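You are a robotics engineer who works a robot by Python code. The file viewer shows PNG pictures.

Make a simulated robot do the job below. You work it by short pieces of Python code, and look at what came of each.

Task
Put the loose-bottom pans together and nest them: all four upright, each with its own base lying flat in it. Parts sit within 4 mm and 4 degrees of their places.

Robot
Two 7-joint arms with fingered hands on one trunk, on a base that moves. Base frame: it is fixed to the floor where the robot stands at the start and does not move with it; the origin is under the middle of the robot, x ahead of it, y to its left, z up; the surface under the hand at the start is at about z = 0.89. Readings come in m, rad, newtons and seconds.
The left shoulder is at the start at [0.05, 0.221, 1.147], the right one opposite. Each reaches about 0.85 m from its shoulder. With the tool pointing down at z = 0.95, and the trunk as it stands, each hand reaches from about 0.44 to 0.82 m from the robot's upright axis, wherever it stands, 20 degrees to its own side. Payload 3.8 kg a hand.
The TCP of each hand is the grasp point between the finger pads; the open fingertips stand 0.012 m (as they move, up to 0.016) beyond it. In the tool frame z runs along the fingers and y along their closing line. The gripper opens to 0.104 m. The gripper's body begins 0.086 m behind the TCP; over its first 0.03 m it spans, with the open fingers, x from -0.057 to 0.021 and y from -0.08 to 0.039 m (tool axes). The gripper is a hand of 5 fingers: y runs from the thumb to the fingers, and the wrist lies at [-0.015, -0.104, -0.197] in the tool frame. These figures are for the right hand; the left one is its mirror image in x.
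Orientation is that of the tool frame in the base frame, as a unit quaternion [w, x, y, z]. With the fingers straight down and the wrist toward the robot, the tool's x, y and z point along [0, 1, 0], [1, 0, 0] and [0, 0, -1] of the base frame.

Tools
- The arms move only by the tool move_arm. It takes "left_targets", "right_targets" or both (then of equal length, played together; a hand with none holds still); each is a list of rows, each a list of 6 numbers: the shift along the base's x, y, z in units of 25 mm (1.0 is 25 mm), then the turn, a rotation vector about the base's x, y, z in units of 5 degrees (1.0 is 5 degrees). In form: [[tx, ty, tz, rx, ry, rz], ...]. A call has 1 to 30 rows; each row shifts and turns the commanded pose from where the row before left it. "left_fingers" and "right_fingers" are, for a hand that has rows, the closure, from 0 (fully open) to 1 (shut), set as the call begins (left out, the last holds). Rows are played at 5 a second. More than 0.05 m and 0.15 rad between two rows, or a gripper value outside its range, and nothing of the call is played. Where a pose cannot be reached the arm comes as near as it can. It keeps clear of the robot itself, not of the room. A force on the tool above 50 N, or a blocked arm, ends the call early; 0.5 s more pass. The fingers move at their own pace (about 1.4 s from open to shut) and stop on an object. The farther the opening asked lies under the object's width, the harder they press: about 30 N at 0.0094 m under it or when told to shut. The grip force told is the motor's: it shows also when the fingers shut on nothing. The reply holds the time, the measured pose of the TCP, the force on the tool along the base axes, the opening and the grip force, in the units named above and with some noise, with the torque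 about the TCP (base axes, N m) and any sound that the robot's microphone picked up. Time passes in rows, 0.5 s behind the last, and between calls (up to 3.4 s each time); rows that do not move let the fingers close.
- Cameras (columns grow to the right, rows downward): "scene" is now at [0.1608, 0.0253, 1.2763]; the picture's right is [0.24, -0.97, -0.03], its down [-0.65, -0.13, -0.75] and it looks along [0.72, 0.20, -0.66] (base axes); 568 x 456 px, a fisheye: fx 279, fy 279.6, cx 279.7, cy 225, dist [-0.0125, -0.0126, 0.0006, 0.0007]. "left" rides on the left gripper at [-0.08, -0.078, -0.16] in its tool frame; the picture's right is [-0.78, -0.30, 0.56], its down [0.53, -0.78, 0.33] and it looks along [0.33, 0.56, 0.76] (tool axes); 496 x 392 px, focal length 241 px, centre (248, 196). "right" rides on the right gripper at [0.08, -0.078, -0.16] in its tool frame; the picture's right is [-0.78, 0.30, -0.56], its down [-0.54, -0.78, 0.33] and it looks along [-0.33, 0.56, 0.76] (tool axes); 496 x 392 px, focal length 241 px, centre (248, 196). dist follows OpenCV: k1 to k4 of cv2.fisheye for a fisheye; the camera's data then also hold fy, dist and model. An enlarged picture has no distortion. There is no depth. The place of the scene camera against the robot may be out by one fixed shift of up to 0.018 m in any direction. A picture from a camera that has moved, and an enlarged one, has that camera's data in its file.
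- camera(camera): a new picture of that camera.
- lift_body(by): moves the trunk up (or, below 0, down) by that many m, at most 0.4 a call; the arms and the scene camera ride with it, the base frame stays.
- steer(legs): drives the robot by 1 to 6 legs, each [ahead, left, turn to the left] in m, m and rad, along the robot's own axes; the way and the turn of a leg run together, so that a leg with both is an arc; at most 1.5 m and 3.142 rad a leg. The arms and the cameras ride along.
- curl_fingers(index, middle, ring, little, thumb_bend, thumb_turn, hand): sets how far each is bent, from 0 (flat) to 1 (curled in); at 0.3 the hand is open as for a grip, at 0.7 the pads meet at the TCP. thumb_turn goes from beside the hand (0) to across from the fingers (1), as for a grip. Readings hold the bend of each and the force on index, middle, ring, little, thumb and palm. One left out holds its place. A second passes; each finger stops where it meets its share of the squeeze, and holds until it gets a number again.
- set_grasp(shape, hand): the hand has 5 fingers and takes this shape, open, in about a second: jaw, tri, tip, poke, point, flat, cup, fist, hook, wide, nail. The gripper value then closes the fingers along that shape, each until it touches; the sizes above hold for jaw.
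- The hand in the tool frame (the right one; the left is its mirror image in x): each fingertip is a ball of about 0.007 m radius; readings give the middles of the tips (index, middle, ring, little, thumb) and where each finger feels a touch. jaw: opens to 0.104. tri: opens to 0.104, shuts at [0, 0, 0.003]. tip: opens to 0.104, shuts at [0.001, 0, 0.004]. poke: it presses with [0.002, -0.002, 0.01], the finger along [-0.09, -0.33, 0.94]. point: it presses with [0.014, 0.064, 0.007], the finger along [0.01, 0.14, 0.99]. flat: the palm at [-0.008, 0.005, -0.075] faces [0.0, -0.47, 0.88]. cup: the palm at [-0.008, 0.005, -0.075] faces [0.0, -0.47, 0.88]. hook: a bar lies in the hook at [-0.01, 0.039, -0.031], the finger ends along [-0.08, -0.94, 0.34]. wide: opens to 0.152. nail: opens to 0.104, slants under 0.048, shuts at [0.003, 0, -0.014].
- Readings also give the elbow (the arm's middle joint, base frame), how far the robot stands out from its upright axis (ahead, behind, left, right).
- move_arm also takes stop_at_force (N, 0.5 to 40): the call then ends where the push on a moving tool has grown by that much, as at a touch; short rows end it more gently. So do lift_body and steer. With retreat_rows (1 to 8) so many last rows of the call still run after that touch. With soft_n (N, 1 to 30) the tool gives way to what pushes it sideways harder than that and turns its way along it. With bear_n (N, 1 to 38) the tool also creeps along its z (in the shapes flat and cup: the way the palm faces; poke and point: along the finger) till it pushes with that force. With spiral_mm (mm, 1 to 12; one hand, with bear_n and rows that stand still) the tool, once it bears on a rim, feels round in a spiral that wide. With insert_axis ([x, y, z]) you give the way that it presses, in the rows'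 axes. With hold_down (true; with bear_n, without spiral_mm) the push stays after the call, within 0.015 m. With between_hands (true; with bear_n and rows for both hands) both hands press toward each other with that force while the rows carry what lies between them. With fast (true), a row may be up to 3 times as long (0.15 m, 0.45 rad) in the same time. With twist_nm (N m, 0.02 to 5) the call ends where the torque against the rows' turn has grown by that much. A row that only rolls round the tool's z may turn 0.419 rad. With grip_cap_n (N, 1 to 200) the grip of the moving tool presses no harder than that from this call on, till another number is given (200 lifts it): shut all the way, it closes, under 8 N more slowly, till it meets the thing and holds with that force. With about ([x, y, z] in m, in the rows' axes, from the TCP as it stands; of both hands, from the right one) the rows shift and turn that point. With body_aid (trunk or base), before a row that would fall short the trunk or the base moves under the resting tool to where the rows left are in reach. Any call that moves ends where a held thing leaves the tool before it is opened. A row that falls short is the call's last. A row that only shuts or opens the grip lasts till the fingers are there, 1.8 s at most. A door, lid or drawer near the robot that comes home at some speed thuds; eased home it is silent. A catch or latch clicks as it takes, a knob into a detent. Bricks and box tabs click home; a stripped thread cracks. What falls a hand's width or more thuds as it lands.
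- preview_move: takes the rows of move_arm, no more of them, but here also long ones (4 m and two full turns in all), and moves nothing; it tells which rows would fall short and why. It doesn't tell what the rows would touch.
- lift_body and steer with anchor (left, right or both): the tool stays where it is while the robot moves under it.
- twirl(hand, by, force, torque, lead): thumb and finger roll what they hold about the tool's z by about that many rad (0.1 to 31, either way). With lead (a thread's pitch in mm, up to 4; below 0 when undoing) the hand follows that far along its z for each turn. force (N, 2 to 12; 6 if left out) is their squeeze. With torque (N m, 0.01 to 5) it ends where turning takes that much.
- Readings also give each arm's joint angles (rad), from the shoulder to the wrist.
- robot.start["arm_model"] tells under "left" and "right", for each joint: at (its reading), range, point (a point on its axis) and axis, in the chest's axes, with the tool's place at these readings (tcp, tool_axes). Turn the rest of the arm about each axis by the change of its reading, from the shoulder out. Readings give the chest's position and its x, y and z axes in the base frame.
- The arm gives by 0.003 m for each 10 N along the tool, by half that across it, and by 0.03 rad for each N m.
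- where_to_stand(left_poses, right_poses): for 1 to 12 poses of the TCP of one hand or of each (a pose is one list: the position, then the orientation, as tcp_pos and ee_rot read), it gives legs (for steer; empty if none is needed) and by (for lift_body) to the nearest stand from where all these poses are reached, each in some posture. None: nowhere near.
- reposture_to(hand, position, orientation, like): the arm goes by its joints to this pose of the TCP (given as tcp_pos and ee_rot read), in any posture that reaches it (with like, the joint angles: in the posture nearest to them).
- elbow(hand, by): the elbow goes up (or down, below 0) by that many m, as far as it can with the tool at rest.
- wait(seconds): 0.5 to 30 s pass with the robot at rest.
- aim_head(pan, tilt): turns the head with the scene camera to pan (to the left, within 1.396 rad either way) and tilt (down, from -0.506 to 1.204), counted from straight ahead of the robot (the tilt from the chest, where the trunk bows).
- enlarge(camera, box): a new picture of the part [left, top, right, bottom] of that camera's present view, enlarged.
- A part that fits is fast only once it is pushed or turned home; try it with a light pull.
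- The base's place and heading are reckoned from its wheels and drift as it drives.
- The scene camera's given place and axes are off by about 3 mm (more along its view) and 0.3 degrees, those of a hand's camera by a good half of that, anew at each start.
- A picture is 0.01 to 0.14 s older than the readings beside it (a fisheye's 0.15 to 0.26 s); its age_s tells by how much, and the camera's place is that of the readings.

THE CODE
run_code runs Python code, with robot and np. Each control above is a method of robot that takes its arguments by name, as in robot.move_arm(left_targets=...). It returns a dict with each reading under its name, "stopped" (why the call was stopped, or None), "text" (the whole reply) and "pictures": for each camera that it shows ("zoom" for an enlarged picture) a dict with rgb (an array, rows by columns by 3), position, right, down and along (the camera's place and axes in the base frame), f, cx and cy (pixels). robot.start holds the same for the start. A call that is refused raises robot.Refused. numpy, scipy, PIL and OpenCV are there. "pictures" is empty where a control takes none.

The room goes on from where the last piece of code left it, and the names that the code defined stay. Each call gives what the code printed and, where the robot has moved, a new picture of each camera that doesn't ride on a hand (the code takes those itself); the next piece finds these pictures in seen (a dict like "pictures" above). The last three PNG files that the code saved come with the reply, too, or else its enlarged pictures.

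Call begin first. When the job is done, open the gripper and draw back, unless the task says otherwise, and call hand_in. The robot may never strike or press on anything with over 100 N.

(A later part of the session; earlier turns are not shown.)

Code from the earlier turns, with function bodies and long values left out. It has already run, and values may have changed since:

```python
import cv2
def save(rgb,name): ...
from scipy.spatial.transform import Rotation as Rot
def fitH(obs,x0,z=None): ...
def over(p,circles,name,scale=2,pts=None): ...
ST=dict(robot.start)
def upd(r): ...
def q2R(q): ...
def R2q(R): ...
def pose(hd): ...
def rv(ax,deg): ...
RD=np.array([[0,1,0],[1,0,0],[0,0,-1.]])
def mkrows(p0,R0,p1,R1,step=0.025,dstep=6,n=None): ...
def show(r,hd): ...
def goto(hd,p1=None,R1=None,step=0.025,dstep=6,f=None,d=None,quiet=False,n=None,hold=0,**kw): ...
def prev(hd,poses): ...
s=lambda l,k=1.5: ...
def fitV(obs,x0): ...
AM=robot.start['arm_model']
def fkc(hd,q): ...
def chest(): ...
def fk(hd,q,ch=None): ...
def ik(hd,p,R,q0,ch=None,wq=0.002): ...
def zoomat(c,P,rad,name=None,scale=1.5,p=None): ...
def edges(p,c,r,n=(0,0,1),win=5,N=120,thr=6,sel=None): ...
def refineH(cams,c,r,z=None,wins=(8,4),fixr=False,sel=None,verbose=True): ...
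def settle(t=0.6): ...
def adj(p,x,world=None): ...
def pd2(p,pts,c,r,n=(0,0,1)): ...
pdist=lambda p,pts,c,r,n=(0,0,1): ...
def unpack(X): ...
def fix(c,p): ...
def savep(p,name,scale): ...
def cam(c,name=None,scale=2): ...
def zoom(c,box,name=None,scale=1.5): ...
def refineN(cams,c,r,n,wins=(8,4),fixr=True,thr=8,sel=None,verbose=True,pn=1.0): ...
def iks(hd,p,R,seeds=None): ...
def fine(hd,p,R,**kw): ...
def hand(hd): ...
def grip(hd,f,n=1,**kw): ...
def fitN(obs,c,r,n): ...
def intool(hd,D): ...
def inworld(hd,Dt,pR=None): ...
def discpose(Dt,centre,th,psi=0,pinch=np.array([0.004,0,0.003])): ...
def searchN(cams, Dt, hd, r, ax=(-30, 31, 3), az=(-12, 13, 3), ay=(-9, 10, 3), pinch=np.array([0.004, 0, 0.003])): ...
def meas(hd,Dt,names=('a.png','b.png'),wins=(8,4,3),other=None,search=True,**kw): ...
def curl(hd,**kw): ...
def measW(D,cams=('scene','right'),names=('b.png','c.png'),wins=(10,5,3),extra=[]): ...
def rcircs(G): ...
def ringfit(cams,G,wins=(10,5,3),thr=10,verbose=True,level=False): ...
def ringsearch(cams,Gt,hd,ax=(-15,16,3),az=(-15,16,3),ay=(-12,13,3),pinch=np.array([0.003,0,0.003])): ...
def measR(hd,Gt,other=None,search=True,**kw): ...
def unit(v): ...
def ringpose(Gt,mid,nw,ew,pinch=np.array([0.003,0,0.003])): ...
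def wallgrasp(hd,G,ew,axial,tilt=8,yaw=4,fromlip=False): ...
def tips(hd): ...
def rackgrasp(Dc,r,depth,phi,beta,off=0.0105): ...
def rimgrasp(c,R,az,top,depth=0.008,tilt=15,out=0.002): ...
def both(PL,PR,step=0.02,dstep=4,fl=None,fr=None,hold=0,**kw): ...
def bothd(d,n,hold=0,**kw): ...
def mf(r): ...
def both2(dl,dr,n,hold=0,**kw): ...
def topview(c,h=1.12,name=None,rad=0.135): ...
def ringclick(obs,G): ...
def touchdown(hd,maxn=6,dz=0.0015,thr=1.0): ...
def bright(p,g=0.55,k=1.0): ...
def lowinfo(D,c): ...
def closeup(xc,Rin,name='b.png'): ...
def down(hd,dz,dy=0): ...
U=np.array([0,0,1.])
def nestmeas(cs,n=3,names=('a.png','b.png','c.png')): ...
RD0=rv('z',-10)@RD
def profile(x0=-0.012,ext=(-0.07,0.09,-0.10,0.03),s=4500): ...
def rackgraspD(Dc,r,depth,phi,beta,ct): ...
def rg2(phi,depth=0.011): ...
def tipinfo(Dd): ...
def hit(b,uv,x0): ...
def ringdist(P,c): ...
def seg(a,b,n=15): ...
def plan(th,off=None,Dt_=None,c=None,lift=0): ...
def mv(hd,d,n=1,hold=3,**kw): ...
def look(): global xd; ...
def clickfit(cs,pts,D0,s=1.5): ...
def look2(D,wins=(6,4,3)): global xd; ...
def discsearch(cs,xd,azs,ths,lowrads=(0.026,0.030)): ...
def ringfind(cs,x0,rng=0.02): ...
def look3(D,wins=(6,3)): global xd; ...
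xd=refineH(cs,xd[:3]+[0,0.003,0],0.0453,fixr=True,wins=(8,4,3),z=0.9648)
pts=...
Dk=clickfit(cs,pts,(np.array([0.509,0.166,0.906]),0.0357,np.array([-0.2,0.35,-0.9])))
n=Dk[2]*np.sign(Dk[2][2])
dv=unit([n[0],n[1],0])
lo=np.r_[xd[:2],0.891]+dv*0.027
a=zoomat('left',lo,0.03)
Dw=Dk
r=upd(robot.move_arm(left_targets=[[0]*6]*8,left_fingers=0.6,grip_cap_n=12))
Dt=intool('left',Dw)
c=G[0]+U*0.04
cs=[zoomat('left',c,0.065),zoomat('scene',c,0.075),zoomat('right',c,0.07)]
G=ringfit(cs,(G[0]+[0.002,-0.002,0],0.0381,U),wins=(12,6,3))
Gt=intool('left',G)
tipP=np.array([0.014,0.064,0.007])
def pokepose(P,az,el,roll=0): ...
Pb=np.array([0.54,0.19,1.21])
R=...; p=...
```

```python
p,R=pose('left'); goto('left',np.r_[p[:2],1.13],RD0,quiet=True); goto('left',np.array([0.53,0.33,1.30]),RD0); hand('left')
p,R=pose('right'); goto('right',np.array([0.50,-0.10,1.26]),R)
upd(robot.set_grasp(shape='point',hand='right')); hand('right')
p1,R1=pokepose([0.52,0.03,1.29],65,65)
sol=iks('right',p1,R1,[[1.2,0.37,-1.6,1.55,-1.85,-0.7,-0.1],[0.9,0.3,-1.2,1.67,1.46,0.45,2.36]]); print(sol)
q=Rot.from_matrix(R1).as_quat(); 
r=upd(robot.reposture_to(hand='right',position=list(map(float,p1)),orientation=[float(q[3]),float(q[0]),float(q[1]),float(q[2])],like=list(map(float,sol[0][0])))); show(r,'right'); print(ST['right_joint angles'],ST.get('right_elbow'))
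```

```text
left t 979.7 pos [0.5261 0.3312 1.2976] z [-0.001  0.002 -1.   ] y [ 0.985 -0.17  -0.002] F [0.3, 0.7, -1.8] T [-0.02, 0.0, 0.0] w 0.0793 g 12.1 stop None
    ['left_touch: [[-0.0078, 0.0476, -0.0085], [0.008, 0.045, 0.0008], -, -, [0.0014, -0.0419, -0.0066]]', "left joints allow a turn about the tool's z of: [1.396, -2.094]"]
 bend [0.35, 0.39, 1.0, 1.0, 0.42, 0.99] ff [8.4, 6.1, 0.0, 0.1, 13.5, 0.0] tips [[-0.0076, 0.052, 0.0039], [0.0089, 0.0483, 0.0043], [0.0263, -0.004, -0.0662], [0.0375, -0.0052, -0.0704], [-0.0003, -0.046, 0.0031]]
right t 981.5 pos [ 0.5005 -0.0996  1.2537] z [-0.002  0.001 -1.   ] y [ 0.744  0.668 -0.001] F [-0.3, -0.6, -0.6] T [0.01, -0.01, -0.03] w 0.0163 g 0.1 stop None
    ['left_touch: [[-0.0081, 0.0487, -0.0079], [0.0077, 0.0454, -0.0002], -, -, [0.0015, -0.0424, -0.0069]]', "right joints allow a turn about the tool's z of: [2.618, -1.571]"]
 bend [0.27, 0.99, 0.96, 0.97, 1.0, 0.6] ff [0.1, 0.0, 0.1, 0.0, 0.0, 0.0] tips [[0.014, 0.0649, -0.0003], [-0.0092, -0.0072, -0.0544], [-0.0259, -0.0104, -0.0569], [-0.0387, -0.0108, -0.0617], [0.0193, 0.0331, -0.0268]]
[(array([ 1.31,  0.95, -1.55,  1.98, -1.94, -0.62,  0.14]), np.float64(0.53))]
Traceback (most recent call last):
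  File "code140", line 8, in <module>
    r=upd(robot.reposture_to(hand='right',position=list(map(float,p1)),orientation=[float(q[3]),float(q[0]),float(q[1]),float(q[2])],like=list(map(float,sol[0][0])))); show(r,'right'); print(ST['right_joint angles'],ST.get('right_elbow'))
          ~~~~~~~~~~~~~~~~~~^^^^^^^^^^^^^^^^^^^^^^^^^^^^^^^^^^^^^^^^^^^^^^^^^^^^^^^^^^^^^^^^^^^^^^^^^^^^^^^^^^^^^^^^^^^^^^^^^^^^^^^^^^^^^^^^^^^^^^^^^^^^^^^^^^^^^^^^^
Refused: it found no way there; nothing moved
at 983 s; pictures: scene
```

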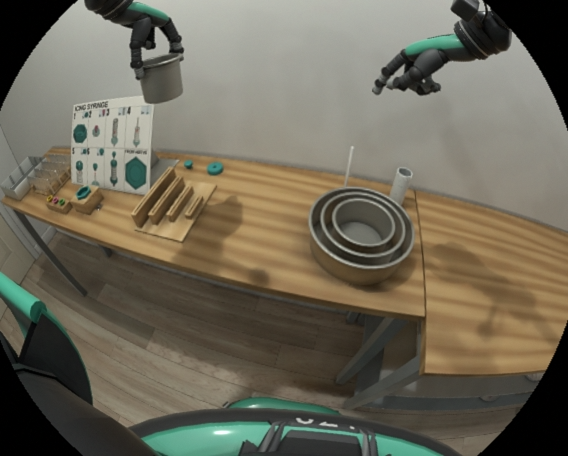

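```python
Aax=unit([0,0.47,0.88]); Wt=np.array([-0.015,-0.104,-0.197])
def handpose(W,az,pitch,roll):
    a=np.radians(az); h=np.array([np.cos(a),np.sin(a),0]); e=np.radians(pitch); f=h*np.cos(e)+U*np.sin(e); pal=h*np.sin(e)-U*np.cos(e)  # palm down
    pal=Rot.from_rotvec(f*np.radians(roll)).apply(pal); pt=unit([0,-0.88,0.47])
    R=np.c_[f,pal,np.cross(f,pal)]@np.c_[Aax,pt,np.cross(Aax,pt)].T
    return np.array(W)-R@Wt,R
print(Rot.from_matrix(handpose([0,0,0],65,37,180)[1]@R1.T).magnitude())
W=[0.40,-0.13,1.22]
path=[handpose(W,42,0,0)]+[handpose(W,42+rl/9,rl/10,rl) for rl in (45,90,135,180)]+[(p1,R1)]
for pp in path: print(pp[0])
r=prev('right',path)
```

```text
0.0018547582684970397
[0.5555 0.0302 1.2189]
[0.5426 0.0396 1.2473]
[0.5332 0.0422 1.2697]
[0.5248 0.0441 1.2831]
[0.5126 0.0497 1.2899]
[ 0.4815 -0.0193  1.3107]
12 every row is in reach
right fingertips at the last pose, as now bent (base frame): [[0.518, 0.028, 1.287], [0.46, -0.042, 1.268], [0.443, -0.038, 1.268], [0.431, -0.036, 1.264], [0.505, -0.01, 1.277]]
at 983 s; pictures: scene
```

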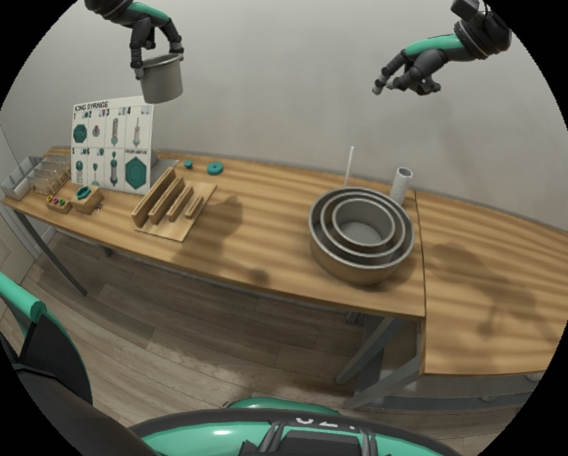

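```python
for pp in path:
    r=goto('right',*pp,quiet=True); print(pose('right')[0],ST['right_joint angles'],ST.get('right_elbow'))
    if r['stopped'] or np.linalg.norm(pose('right')[0]-pp[0])>0.02: break
hand('right'); a=cam('right','a.png')
```

```text
[0.5544 0.0324 1.224 ] [0.909, 0.686, -0.932, 1.965, 0.051, -0.332, 1.005] [0.2174, -0.3911, 1.1362]
[0.5421 0.0377 1.2489] [0.693, 0.532, -0.688, 1.967, 0.279, -0.351, 1.363] [0.197, -0.3524, 1.0839]
[0.533  0.0434 1.2694] [0.609, 0.421, -0.572, 1.963, 0.611, -0.429, 1.735] [0.1884, -0.3257, 1.0588]
[0.5258 0.0447 1.2812] [0.525, 0.295, -0.464, 1.969, 0.937, -0.559, 2.096] [0.1785, -0.2932, 1.0376]
[0.5122 0.0491 1.2907] [0.499, 0.236, -0.415, 1.967, 1.286, -0.663, 2.557] [0.1731, -0.2803, 1.0324]
[ 0.4821 -0.0203  1.3109] [0.326, 0.223, -0.262, 1.991, 1.904, -0.63, 1.984] [0.1293, -0.2788, 1.0119]
 bend [0.29, 1.0, 1.0, 1.0, 0.98, 0.87] ff [0.0, 0.0, 0.1, 0.1, 0.1, 0.0] tips [[0.0139, 0.0616, 0.0005], [-0.01, -0.0071, -0.0571], [-0.0252, -0.0097, -0.0623], [-0.0369, -0.0102, -0.0671], [0.0172, 0.0296, -0.0271]]
at 996 s; pictures: scene, a.png
```

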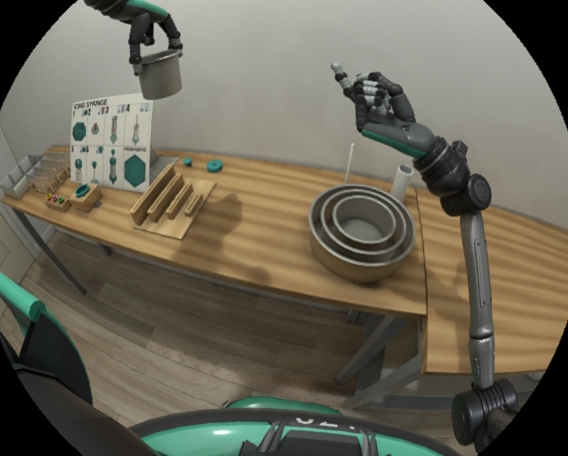

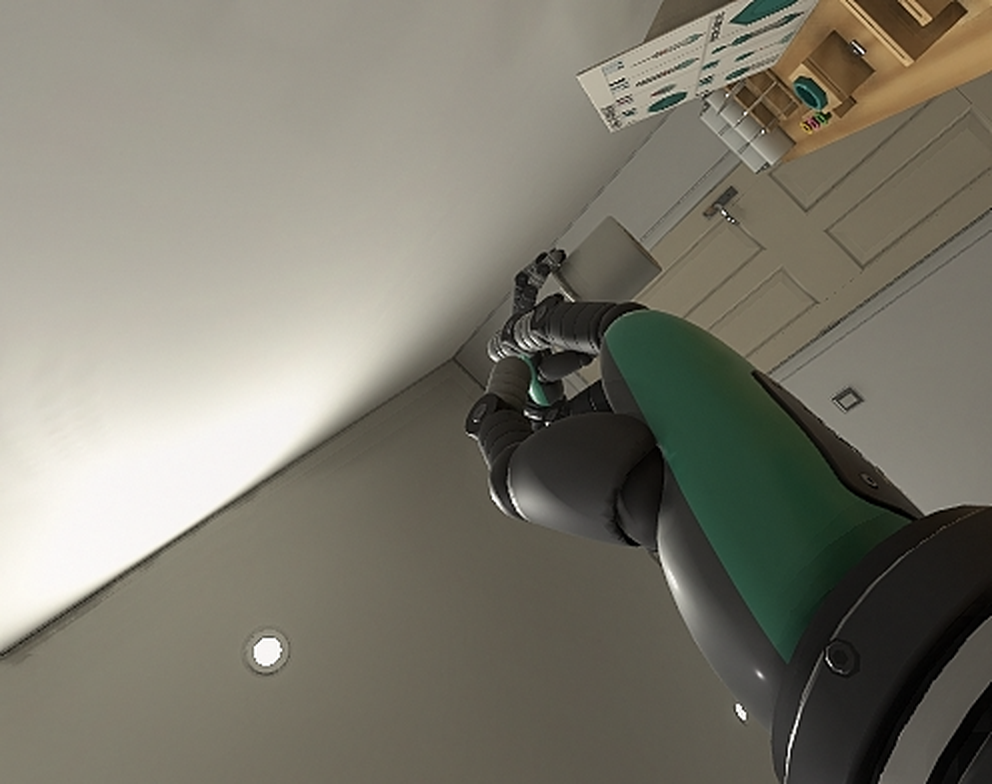

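```python
tipP=np.array(ST['right_fingertips'][0])
Pb=np.array([0.54,0.15,1.27]); dv=unit([0.33,-0.94,0])
p1,R1=pokepose(Pb+dv*0.012-U*0.045,65,78); print(p1+R1@Wt); prev('right',[(p1,R1),(p1+U*0.05,R1)])
pl=Pb-RD0@Gt[0]; prev('left',[(pl,RD0)])
goto('left',np.r_[0.53,0.33,pl[2]],RD0,quiet=True)
goto('right',p1,R1); print(ST['right_joint angles'],ST.get('right_elbow'))
fine('left',pl,RD0); upd(robot.aim_head(pan=0.2,tilt=0.45)); settle(1.0)
G=inworld('left',Gt); print(G)
cs=[zoomat('left',G[0]+U*0.04,0.065),zoomat('scene',G[0]+U*0.01,0.09),zoomat('right',G[0],0.06)]
p,R=pose('right'); T=p+R@np.array(ST['right_fingertips'][0]); print('tip',T)
for cc,nm in zip(cs,['a.png','b.png','c.png']): over(bright(cc),rcircs(G)+[(G[0],0.039,G[2])],nm,1.5,pts=[T])
```

```text
[ 0.432  -0.0331  1.0662]
3 every row is in reach
right fingertips at the last pose, as now bent (base frame): [[0.543, 0.139, 1.274], [0.488, 0.077, 1.232], [0.473, 0.08, 1.228], [0.461, 0.084, 1.223], [0.53, 0.104, 1.254]]
2 every row is in reach
left fingertips at the last pose, as now bent (base frame): [[0.588, 0.13, 1.333], [0.587, 0.148, 1.333], [0.539, 0.175, 1.403], [0.54, 0.186, 1.407], [0.493, 0.157, 1.334]]
right t 998.4 pos [0.5049 0.0906 1.2385] z [0.081 0.192 0.978] y [ 0.414  0.886 -0.208] F [0.2, -0.3, -0.5] T [-0.03, 0.02, -0.01] w 0.0959 g 0.1 stop None
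    ['left_touch: [[-0.0081, 0.0464, -0.0067], [0.0083, 0.0448, 0.0009], -, -, [0.0001, -0.0431, -0.008]]', "right joints allow a turn about the tool's z of: [1.222, -0.175]"]
[0.368, -0.106, -0.438, 1.484, 2.412, -0.744, 1.105] [0.1419, -0.1777, 1.0101]
left t 1001.5 pos [0.5377 0.1496 1.3347] z [-0.002  0.006 -1.   ] y [ 0.985 -0.17  -0.003] F [-0.1, 0.0, -0.2] T [0.01, -0.01, 0.01] w 0.0776 g 12.4 stop None
    ['left_touch: [[-0.0077, 0.0467, -0.0072], [0.0084, 0.045, -0.0001], -, -, [0.0011, -0.0422, -0.0085]]', "left joints allow a turn about the tool's z of: [1.571, -1.745]"]
(array([0.5407, 0.1507, 1.2683]), 0.0381, array([ 0.0021, -0.0191,  0.9998]))
tip [0.5431 0.1393 1.2261]
at 1004 s; pictures: scene, a.png, b.png, c.png
```

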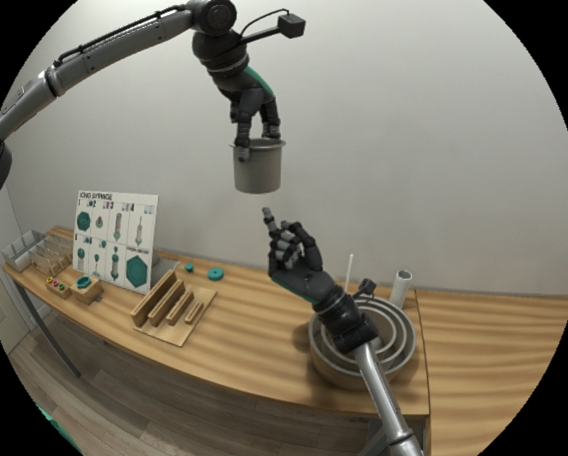

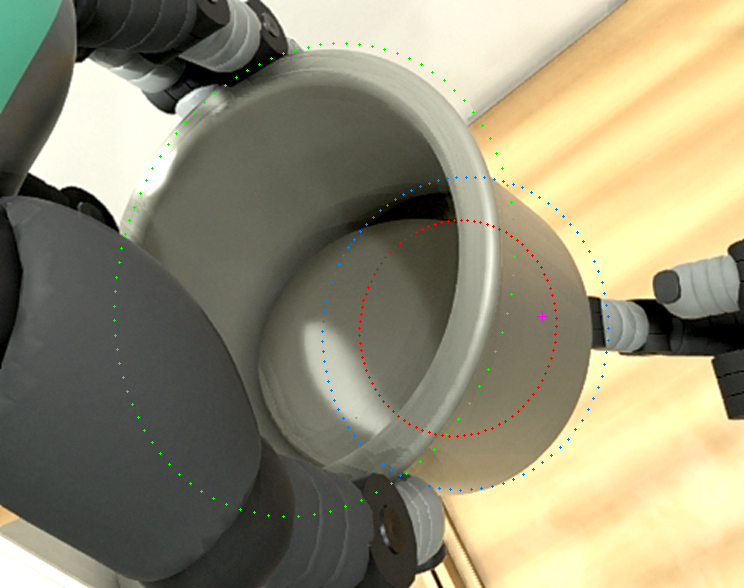

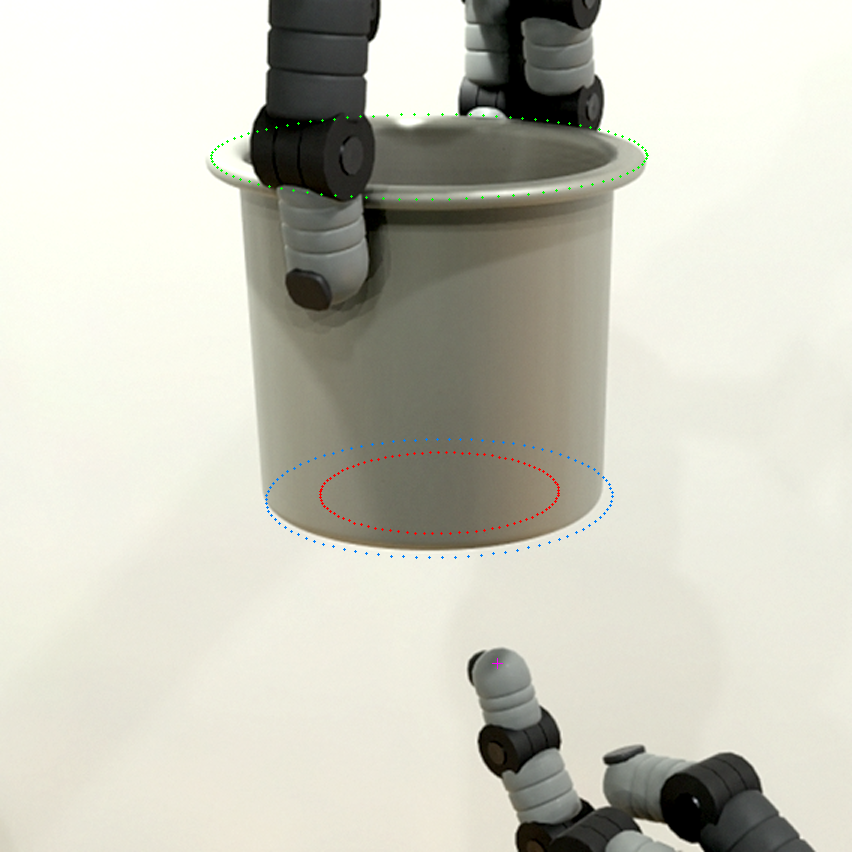

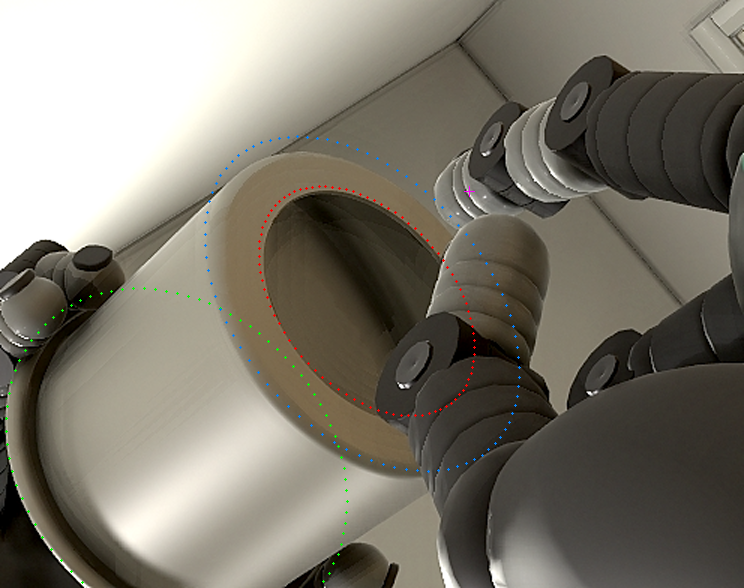

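```python
mv('right',U*0.036,9)
ims=[]
for i in range(5):
    r=mv('right',U*0.003,2,hold=3); print('   left F',r['left_mean force'], 'tip above bottom',(pose('right')[0]+pose('right')[1]@np.array(ST['right_fingertips'][0]))[2]+0.007-G[0][2])
    a=zoomat('left',G[0]+U*0.03,0.05); ims.append(cv2.resize(bright(a)['rgb'],(480,380)))
    if r['right_mean force'][2]<-2.0: break
while len(ims)<6: ims.append(ims[0]*0)
save(np.vstack([np.hstack(ims[:3]),np.hstack(ims[3:])]),'a.png')
b=zoomat('scene',G[0]+U*0.01,0.09,'b.png'); c=zoomat('right',G[0],0.06); over(bright(c),[],'c.png',1.5)
```

```text
[0.5045 0.089  1.2729] [0.07, 0.27, 0.08] None [0.1, 0.1, 0.0, 0.0, 0.0, 0.1] None
[0.5043 0.0901 1.2762] [0.15, -0.18, -0.07] None [0.1, 0.0, 0.1, 0.0, 0.1, 0.0] None
   left F [0.28, -0.06, -0.85] tip above bottom 0.002570475468089306
[0.505  0.0888 1.2785] [-0.15, 0.0, -0.02] None [0.0, 0.0, 0.0, 0.0, 0.0, 0.0] None
   left F [0.12, 0.11, -0.9] tip above bottom 0.004870475468089275
[0.5054 0.0889 1.2813] [-0.13, -0.14, -0.35] None [0.1, 0.0, 0.1, 0.0, 0.0, 0.0] None
   left F [-0.18, 0.09, -1.17] tip above bottom 0.0076704754680894105
[0.5051 0.0879 1.2853] [0.15, 0.15, -0.15] None [0.1, 0.0, 0.0, 0.1, 0.1, 0.1] None
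   left F [-0.04, -0.09, -0.66] tip above bottom 0.010861871558839331
[0.5059 0.0888 1.2894] [0.03, 0.4, 0.17] None [0.1, 0.0, 0.0, 0.0, 0.0, 0.1] None
   left F [0.11, 0.05, -1.09] tip above bottom 0.014961871558839324
at 1013 s; pictures: scene, a.png, b.png, c.png
```

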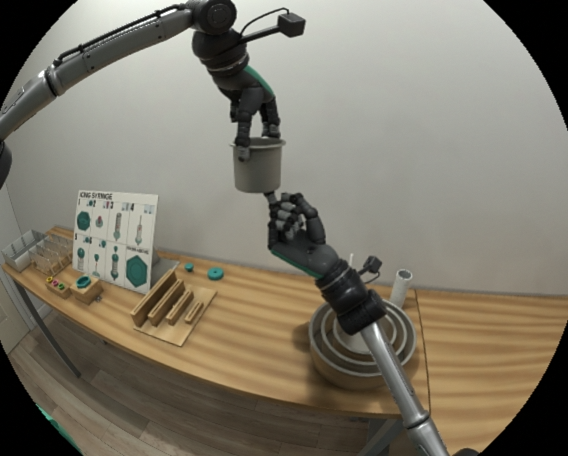

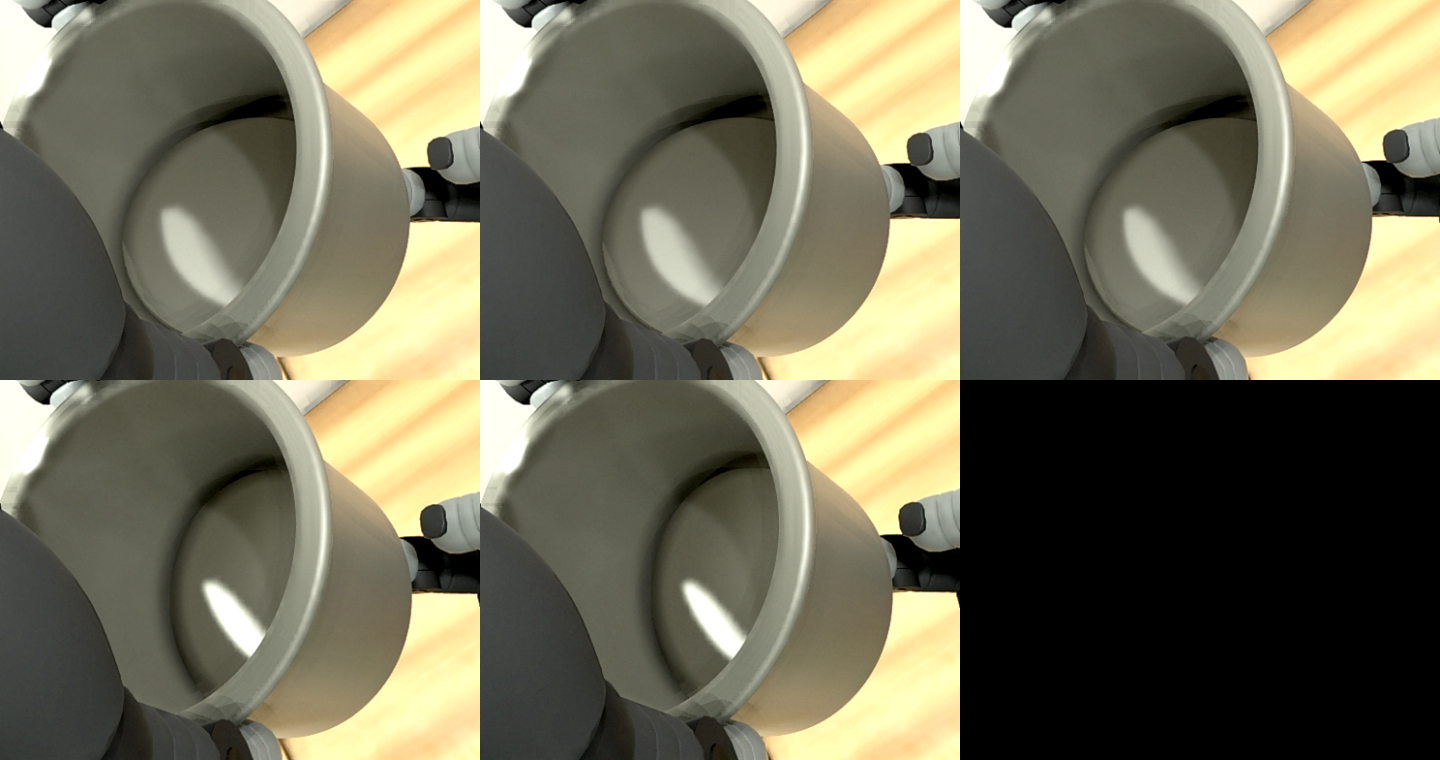

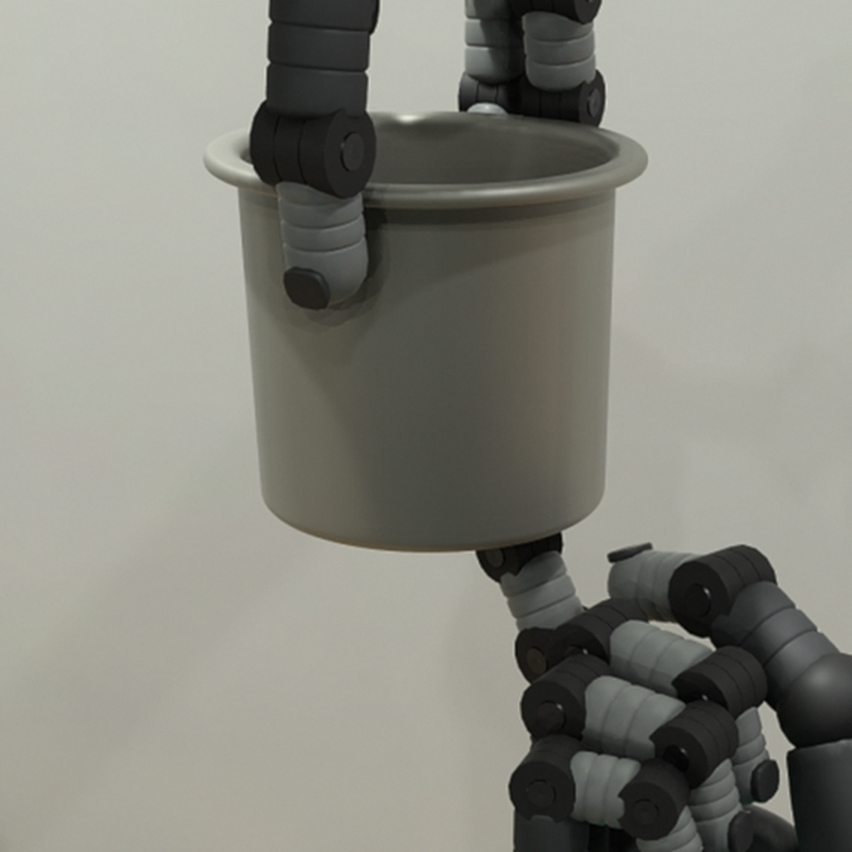

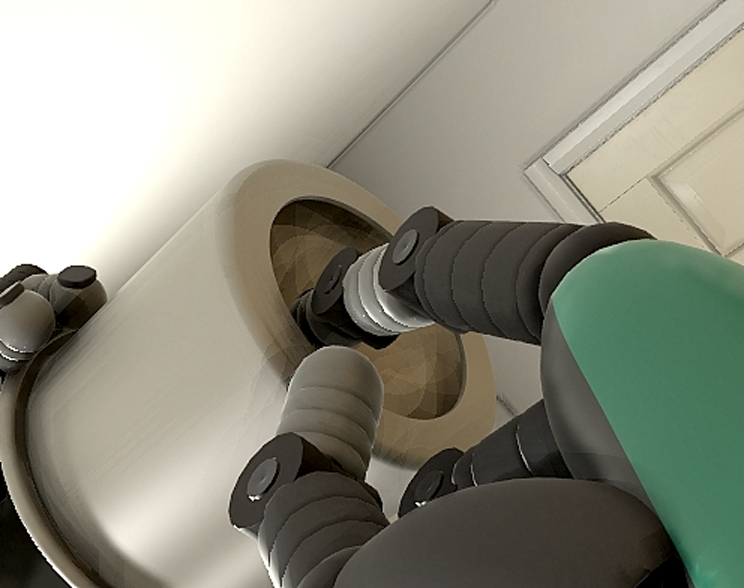

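```python
mv('right',-U*0.02,14); mv('right',-U*0.045,7); settle(0.8)
G=inworld('left',Gt)
cs=[zoomat('left',G[0]+U*0.03,0.06),zoomat('scene',G[0]+U*0.01,0.09),zoomat('right',G[0],0.05)]
over(bright(cs[0]),[(G[0]+G[2]*0.0035,0.0357,G[2])],'a.png',1.5); over(bright(cs[2]),[],'c.png',1.5)
```

```text
[0.504  0.0908 1.2691] [0.09, -0.05, -0.07] None [0.1, 0.0, 0.0, 0.0, 0.0, 0.1] None
[0.5041 0.0887 1.222 ] [-0.05, 0.37, -0.16] None [0.1, 0.0, 0.0, 0.0, 0.1, 0.0] None
at 1019 s; pictures: scene, a.png, c.png
```

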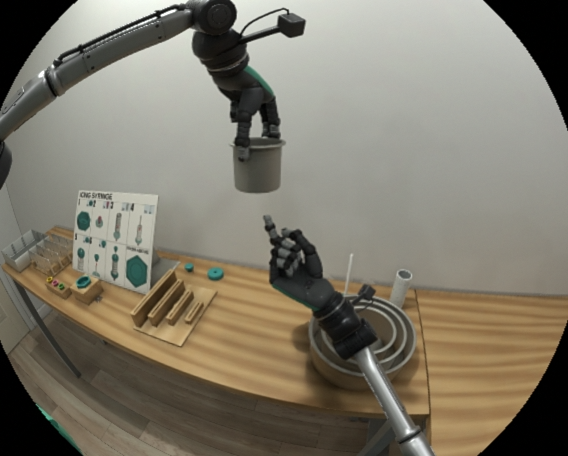

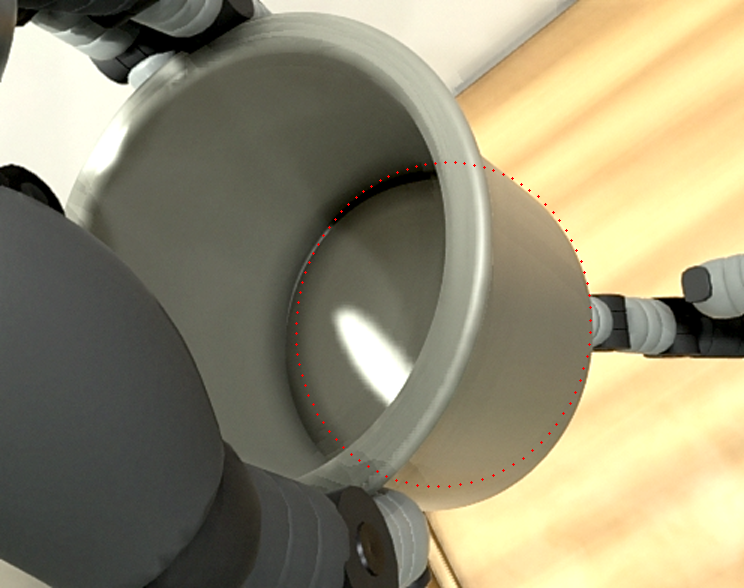

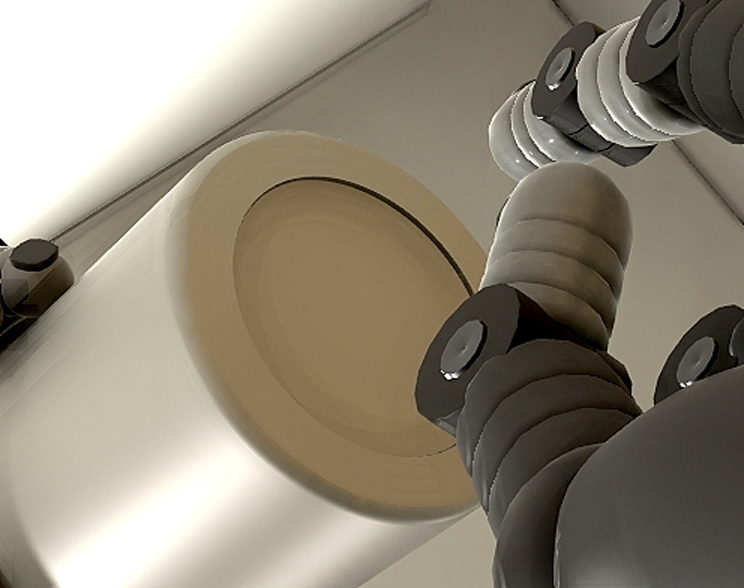

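```python
p,R=pose('left'); goto('left',np.r_[0.53,0.33,p[2]],RD0)
p,R=pose('right'); goto('right',p+U*0.05,R,quiet=True)
for pp in path[::-1]+[(np.array([0.50,-0.14,1.22]),rv('z',42)@RD)]:
    r=goto('right',*pp,quiet=True); print(pose('right')[0],ST['right_joint angles'],ST.get('right_elbow'))
    if r['stopped'] or np.linalg.norm(pose('right')[0]-pp[0])>0.02: break
upd(robot.aim_head(pan=0.2,tilt=0.8)); hand('left')
```

```text
left t 1021.8 pos [0.5299 0.3279 1.3376] z [-0.001  0.004 -1.   ] y [ 0.985 -0.17  -0.002] F [-0.7, -0.7, -1.8] T [-0.01, -0.02, 0.02] w 0.0788 g 11.9 stop None
    ['left_touch: [[-0.0079, 0.0472, -0.0067], [0.0078, 0.0449, -0.0002], -, -, [0.001, -0.0423, -0.0079]]', "left joints allow a turn about the tool's z of: [1.396, -2.094]"]
[ 0.4799 -0.02    1.309 ] [0.438, 0.515, -0.478, 1.997, 2.403, -0.386, 1.663] [0.148, -0.352, 1.0465]
[0.5142 0.0482 1.293 ] [1.119, 0.775, -1.178, 1.958, 2.323, 0.01, 2.087] [0.2283, -0.4054, 1.1788]
[0.5241 0.0459 1.2809] [1.581, 0.815, -1.705, 1.969, 2.337, 0.375, 1.538] [0.2412, -0.4151, 1.2653]
[0.5352 0.0436 1.2707] [1.824, 0.771, -1.979, 1.957, 2.354, 0.593, 0.89] [0.2437, -0.4038, 1.3118]
[0.5408 0.037  1.2473] [2.035, 0.698, -2.21, 1.983, 2.388, 0.757, 0.222] [0.2449, -0.392, 1.3541]
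[0.5535 0.0337 1.2194] [1.997, 0.695, -2.178, 1.967, 2.389, 0.707, -0.6] [0.2473, -0.3908, 1.3517]
[ 0.531  -0.0495  1.2187] [2.585, 0.688, -2.564, 2.014, 2.827, 0.117, -0.63] [0.1714, -0.3969, 1.4555]
 bend [0.36, 0.39, 1.0, 1.0, 0.42, 0.99] ff [7.8, 6.6, 0.1, 0.0, 13.2, 0.1] tips [[-0.0092, 0.0519, 0.0034], [0.0097, 0.0474, 0.0031], [0.0263, -0.004, -0.0662], [0.0375, -0.0052, -0.0704], [-0.0004, -0.0459, 0.0031]]
at 1037 s; pictures: scene
```

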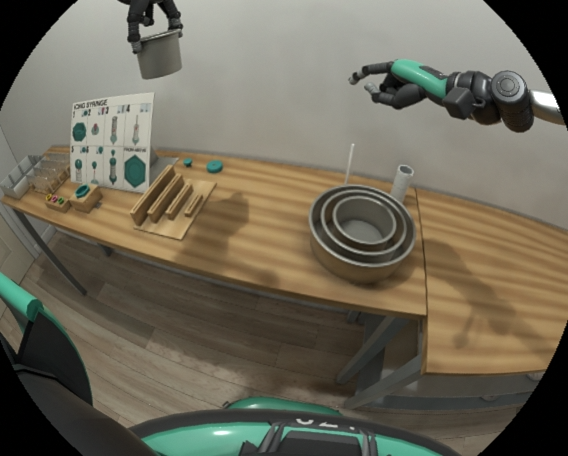

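```python
def repost(hd,p,R,like=None):
    q=Rot.from_matrix(R).as_quat(); kw={} if like is None else dict(like=list(map(float,like)))
    r=upd(robot.reposture_to(hand=hd,position=list(map(float,p)),orientation=[float(q[3]),float(q[0]),float(q[1]),float(q[2])],**kw)); show(r,hd); print(ST[hd+'_joint angles'],ST.get(hd+'_elbow')); return r
pr=np.array([0.48,-0.24,1.20]); Rr=rv('z',30)@RD
sol=iks('right',pr,Rr,[[1.6,0.94,-1.5,2.03,1.35,-1.03,0.42]]); print(sol)
repost('right',pr,Rr,sol[0][0])
upd(robot.set_grasp(shape='jaw',hand='right'))
```

```text
[(array([ 1.64,  1.22, -1.26,  1.92,  1.59, -1.26,  0.2 ]), np.float64(0.59))]
right t 1039.8 pos [ 0.4785 -0.2393  1.2014] z [ 0.     0.004 -1.   ] y [0.867 0.498 0.002] F [-0.4, -0.4, -0.2] T [-0.01, 0.01, -0.02] w 0.0959 g 0.0 stop None
    ['left_touch: [[-0.0082, 0.0478, -0.0073], [0.0083, 0.0449, -0.0001], -, -, [-0.0001, -0.0417, -0.0079]]']
[1.641, 1.225, -1.237, 1.916, 1.592, -1.271, 0.194] [0.1431, -0.4858, 1.2883]
at 1041 s; pictures: scene
```

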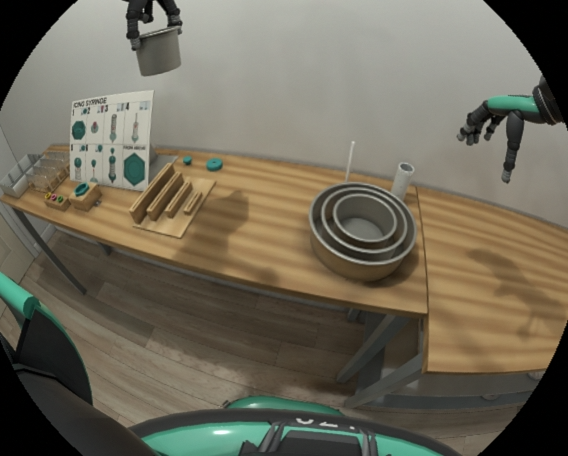

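```python
goto('left',np.array([0.50,0.17,1.10]),RD0,quiet=True); fine('left',np.array([0.50,0.17,0.963]),RD0,step=0.012)
for i in range(8):
    r=mv('left',-U*0.0015)
    if r['left_mean force'][2]>0.4: break
r=upd(robot.move_arm(left_targets=[[0]*6]*4,left_fingers=0.0)); hand('left')
curl('left',index=0.27,middle=0.28)
p,R=pose('left'); goto('left',p+U*0.03,R,step=0.005,quiet=True); goto('left',np.array([0.52,0.22,1.08]),R,quiet=True)
goto('right',np.array([0.46,-0.06,1.12]),rv('z',42)@RD,quiet=True); settle(1)
c=np.array([0.502,0.17,0.93]); cs=[zoomat('left',c,0.06),zoomat('scene',c,0.075),zoomat('right',c,0.07)]
xd=refineH(cs,np.array([0.502,0.17,0.9648]),0.0453,fixr=True,wins=(10,5,3),z=0.9648)
for cc,nm in zip(cs,['a.png','b.png','c.png']): over(bright(cc),[(np.r_[xd[:2],0.893],0.0357),(xd[:3],xd[3])],nm,1.5)
```

```text
left t 1048.3 pos [0.4999 0.1701 0.9633] z [-0.002 -0.001 -1.   ] y [ 0.986 -0.169 -0.001] F [-0.6, -0.6, -1.4] T [-0.02, 0.0, 0.0] w 0.08 g 12.0 stop None
    ['left_touch: [[-0.0089, 0.0474, -0.0076], [0.0078, 0.0442, -0.0004], -, -, [0.0001, -0.0418, -0.0075]]', "left joints allow a turn about the tool's z of: [0.349, -2.269]"]
[0.4986 0.1708 0.9633] [-0.34, 0.2, -0.78] [[-0.0097, 0.0471, -0.0071], [0.0085, 0.045, -0.0007], None, None, [0.0005, -0.0415, -0.0074]] [8.4, 5.9, 0.0, 0.0, 12.9, 0.0] None
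[0.4989 0.1706 0.9613] [0.49, 0.09, -1.09] [[-0.0083, 0.0477, -0.0069], [0.0076, 0.0453, 0.0], None, None, [0.0027, -0.0417, -0.0084]] [8.3, 6.2, 0.1, 0.0, 13.1, 0.1] None
[0.4996 0.1704 0.96  ] [-0.07, 0.22, -0.67] [[-0.0078, 0.0466, -0.0063], [0.0087, 0.0452, 0.0002], None, None, [0.0006, -0.0428, -0.0066]] [8.4, 5.8, 0.1, 0.0, 12.8, 0.0] None
[0.5001 0.1702 0.9572] [0.06, -0.1, -0.92] [[-0.008, 0.0464, -0.0073], [0.0077, 0.0449, -0.0001], None, None, [0.0008, -0.0423, -0.0069]] [8.4, 5.7, 0.0, 0.0, 12.9, 0.0] None
[0.4997 0.1691 0.9573] [-0.3, 0.17, 1.35] [[-0.0077, 0.0466, -0.007], [0.0084, 0.0453, -0.0004], None, None, [0.0001, -0.0414, -0.0086]] [8.4, 5.5, 0.0, 0.0, 12.8, 0.1] None
 bend [0.3, 0.3, 0.95, 0.96, 0.3, 0.97] ff [0.0, 0.0, 0.1, 0.0, 0.1, 0.1] tips [[-0.0093, 0.059, 0.0031], [0.0088, 0.0578, 0.0039], [0.0253, -0.0072, -0.0554], [0.036, -0.0075, -0.0619], [-0.0004, -0.0601, 0.0022]]
left t 1056.5 pos [0.4997 0.1692 0.9568] z [-0.002 -0.001 -1.   ] y [ 0.986 -0.169 -0.001] F [0.2, 0.2, 0.7] T [0.02, 0.03, 0.02] w 0.1072 g 0.1 stop None
    ['left_mean force: [0.17, -0.19, 0.07]', 'right_mean force: [-0.23, 0.11, 0.05]']
 bend [0.27, 0.28, 0.95, 0.96, 0.3, 0.97] ff [0.1, 0.0, 0.1, 0.0, 0.0, 0.0] tips [[-0.0062, 0.0635, 0.0005], [0.0106, 0.0612, 0.0032], [0.0253, -0.0072, -0.0554], [0.036, -0.0075, -0.0619], [-0.0004, -0.0601, 0.0022]]
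[0.5017 0.1705 0.9648 0.0456] n [118, 120, 108] inl 0.65
at 1063 s; pictures: scene, a.png, b.png, c.png
```

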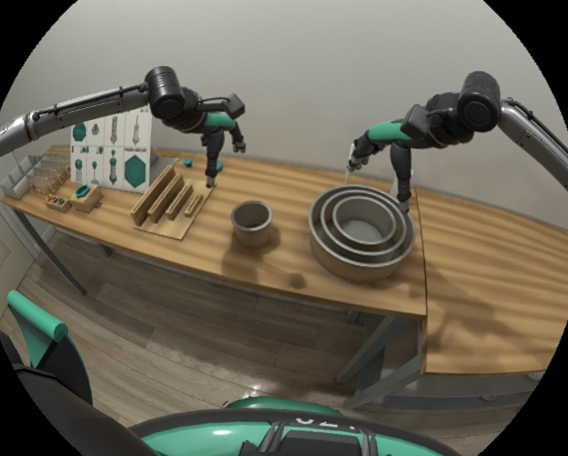

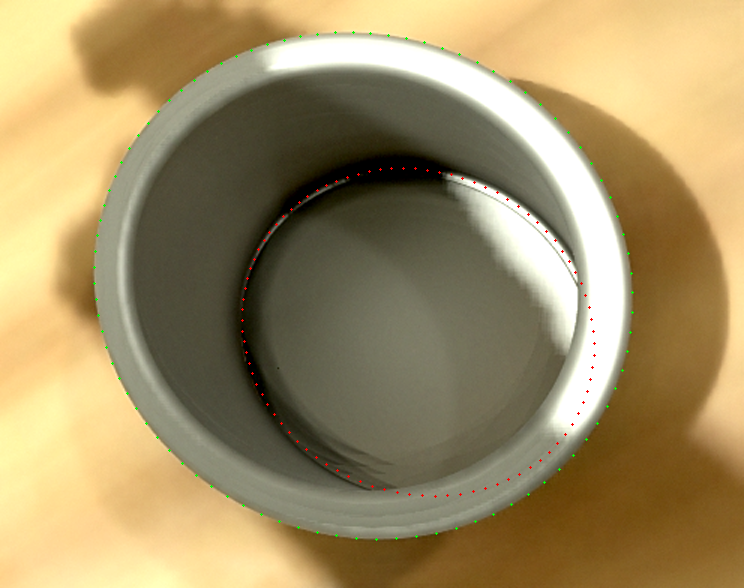

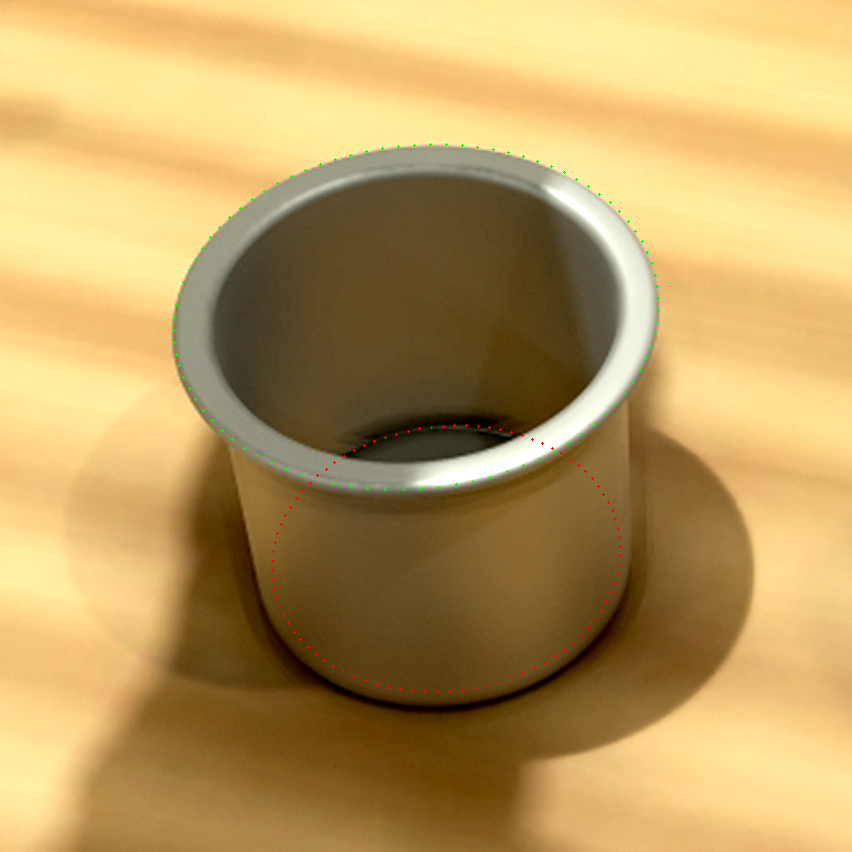

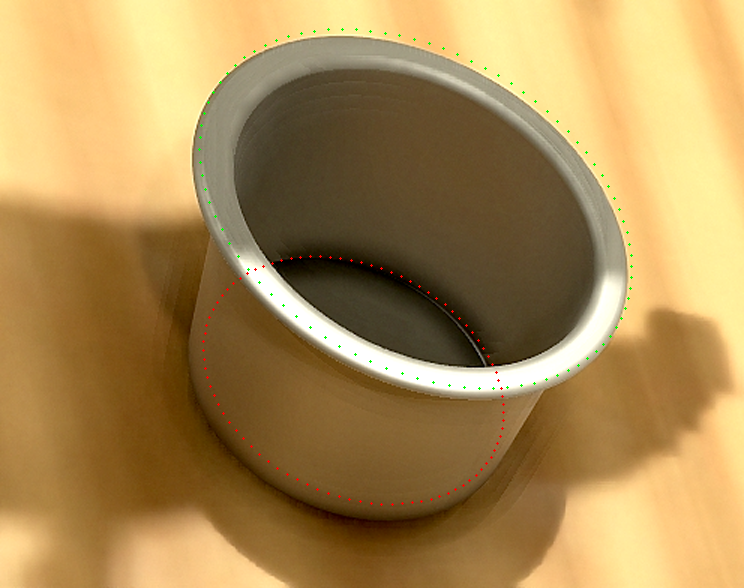

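```python
goto('right',np.array([0.46,-0.27,1.12]),rv('z',42)@RD,quiet=True)
fine('left',np.r_[xd[:2],0.99],RD0)
fine('left',np.r_[xd[:2],0.9615],RD0,step=0.005); hand('left')
r=upd(robot.move_arm(left_targets=[[0]*6]*8,left_fingers=0.6,grip_cap_n=10)); show(r,'left'); hand('left')
p,R=pose('left'); mv('left',U*0.015,5); hand('left'); settle(1.0)
c=np.r_[xd[:2],0.95]; cs=[zoomat('left',c,0.065),zoomat('scene',c,0.075),zoomat('right',c,0.07)]
G=refineN(cs[:2],np.r_[xd[:2],0.98],0.0453,U,wins=(12,6,3),fixr=True); print(intool('left',G))
for cc,nm in zip(cs,['a.png','b.png','c.png']): over(bright(cc),[G,(G[0]-G[2]*np.sign(G[2][2])*0.0735,0.038,G[2])],nm,1.5)
```

```text
left t 1068.4 pos [0.5026 0.1714 0.9908] z [ 0.     0.003 -1.   ] y [ 0.985 -0.175 -0.   ] F [-1.5, 1.1, -0.3] T [0.02, 0.0, 0.01] w 0.1072 g 0.0 stop None
    ["left joints allow a turn about the tool's z of: [0.524, -2.269]"]
left t 1071.4 pos [0.5029 0.1719 0.9619] z [ 0.     0.003 -1.   ] y [ 0.985 -0.175 -0.   ] F [1.6, -0.1, 0.2] T [0.0, 0.0, -0.04] w 0.1072 g 0.1 stop None
    ["left joints allow a turn about the tool's z of: [0.349, -2.443]"]
 bend [0.27, 0.28, 0.95, 0.96, 0.3, 0.97] ff [0.1, 0.0, 0.1, 0.0, 0.1, 0.0] tips [[-0.0062, 0.0635, 0.0005], [0.0106, 0.0612, 0.0032], [0.0253, -0.0072, -0.0554], [0.036, -0.0075, -0.0619], [-0.0004, -0.0601, 0.0022]]
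left t 1073.9 pos [0.503  0.1719 0.9616] z [ 0.     0.003 -1.   ] y [ 0.985 -0.175 -0.   ] F [0.7, 0.3, 0.3] T [0.01, 0.03, 0.02] w 0.0827 g 10.2 stop None
    ['left_mean force: [0.11, 0.05, 0.02]', 'left_touch: [[-0.0079, 0.0458, -0.0038], [0.0079, 0.0437, -0.001], -, -, [0.0007, -0.0448, -0.0033]]', 'right_mean force: [-0.25, -0.01, 0.12]', "left joints allow a turn about the tool's z of: [0.349, -2.443]"]
 bend [0.37, 0.4, 1.0, 1.0, 0.38, 0.98] ff [5.8, 4.2, 0.1, 0.1, 10.1, 0.0] tips [[-0.0088, 0.0501, 0.0039], [0.009, 0.0463, 0.0036], [0.0252, -0.0068, -0.0645], [0.0372, -0.0064, -0.07], [0.0, -0.0493, 0.0032]]
[0.503  0.1723 0.9769] [0.36, -0.08, -0.65] [[-0.0081, 0.0454, -0.0047], [0.0086, 0.0441, -0.0015], None, None, [0.0003, -0.045, -0.0035]] [6.0, 4.1, 0.0, 0.0, 10.1, 0.0] None
 bend [0.37, 0.4, 1.0, 1.0, 0.38, 0.98] ff [6.0, 4.1, 0.0, 0.0, 10.1, 0.0] tips [[-0.0092, 0.0486, 0.0045], [0.009, 0.0463, 0.0036], [0.025, -0.004, -0.0653], [0.0372, -0.0064, -0.07], [0.0, -0.0493, 0.0032]]
[0.5034 0.1719 0.982  0.0453] [-0.0694  0.0126  0.9975] n [62, 94] inl 0.78
(array([-0.0003,  0.0006, -0.0052]), np.float64(0.045300013647185465), array([ 0.0031, -0.0708, -0.9975]))
at 1077 s; pictures: scene, a.png, b.png, c.png
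```

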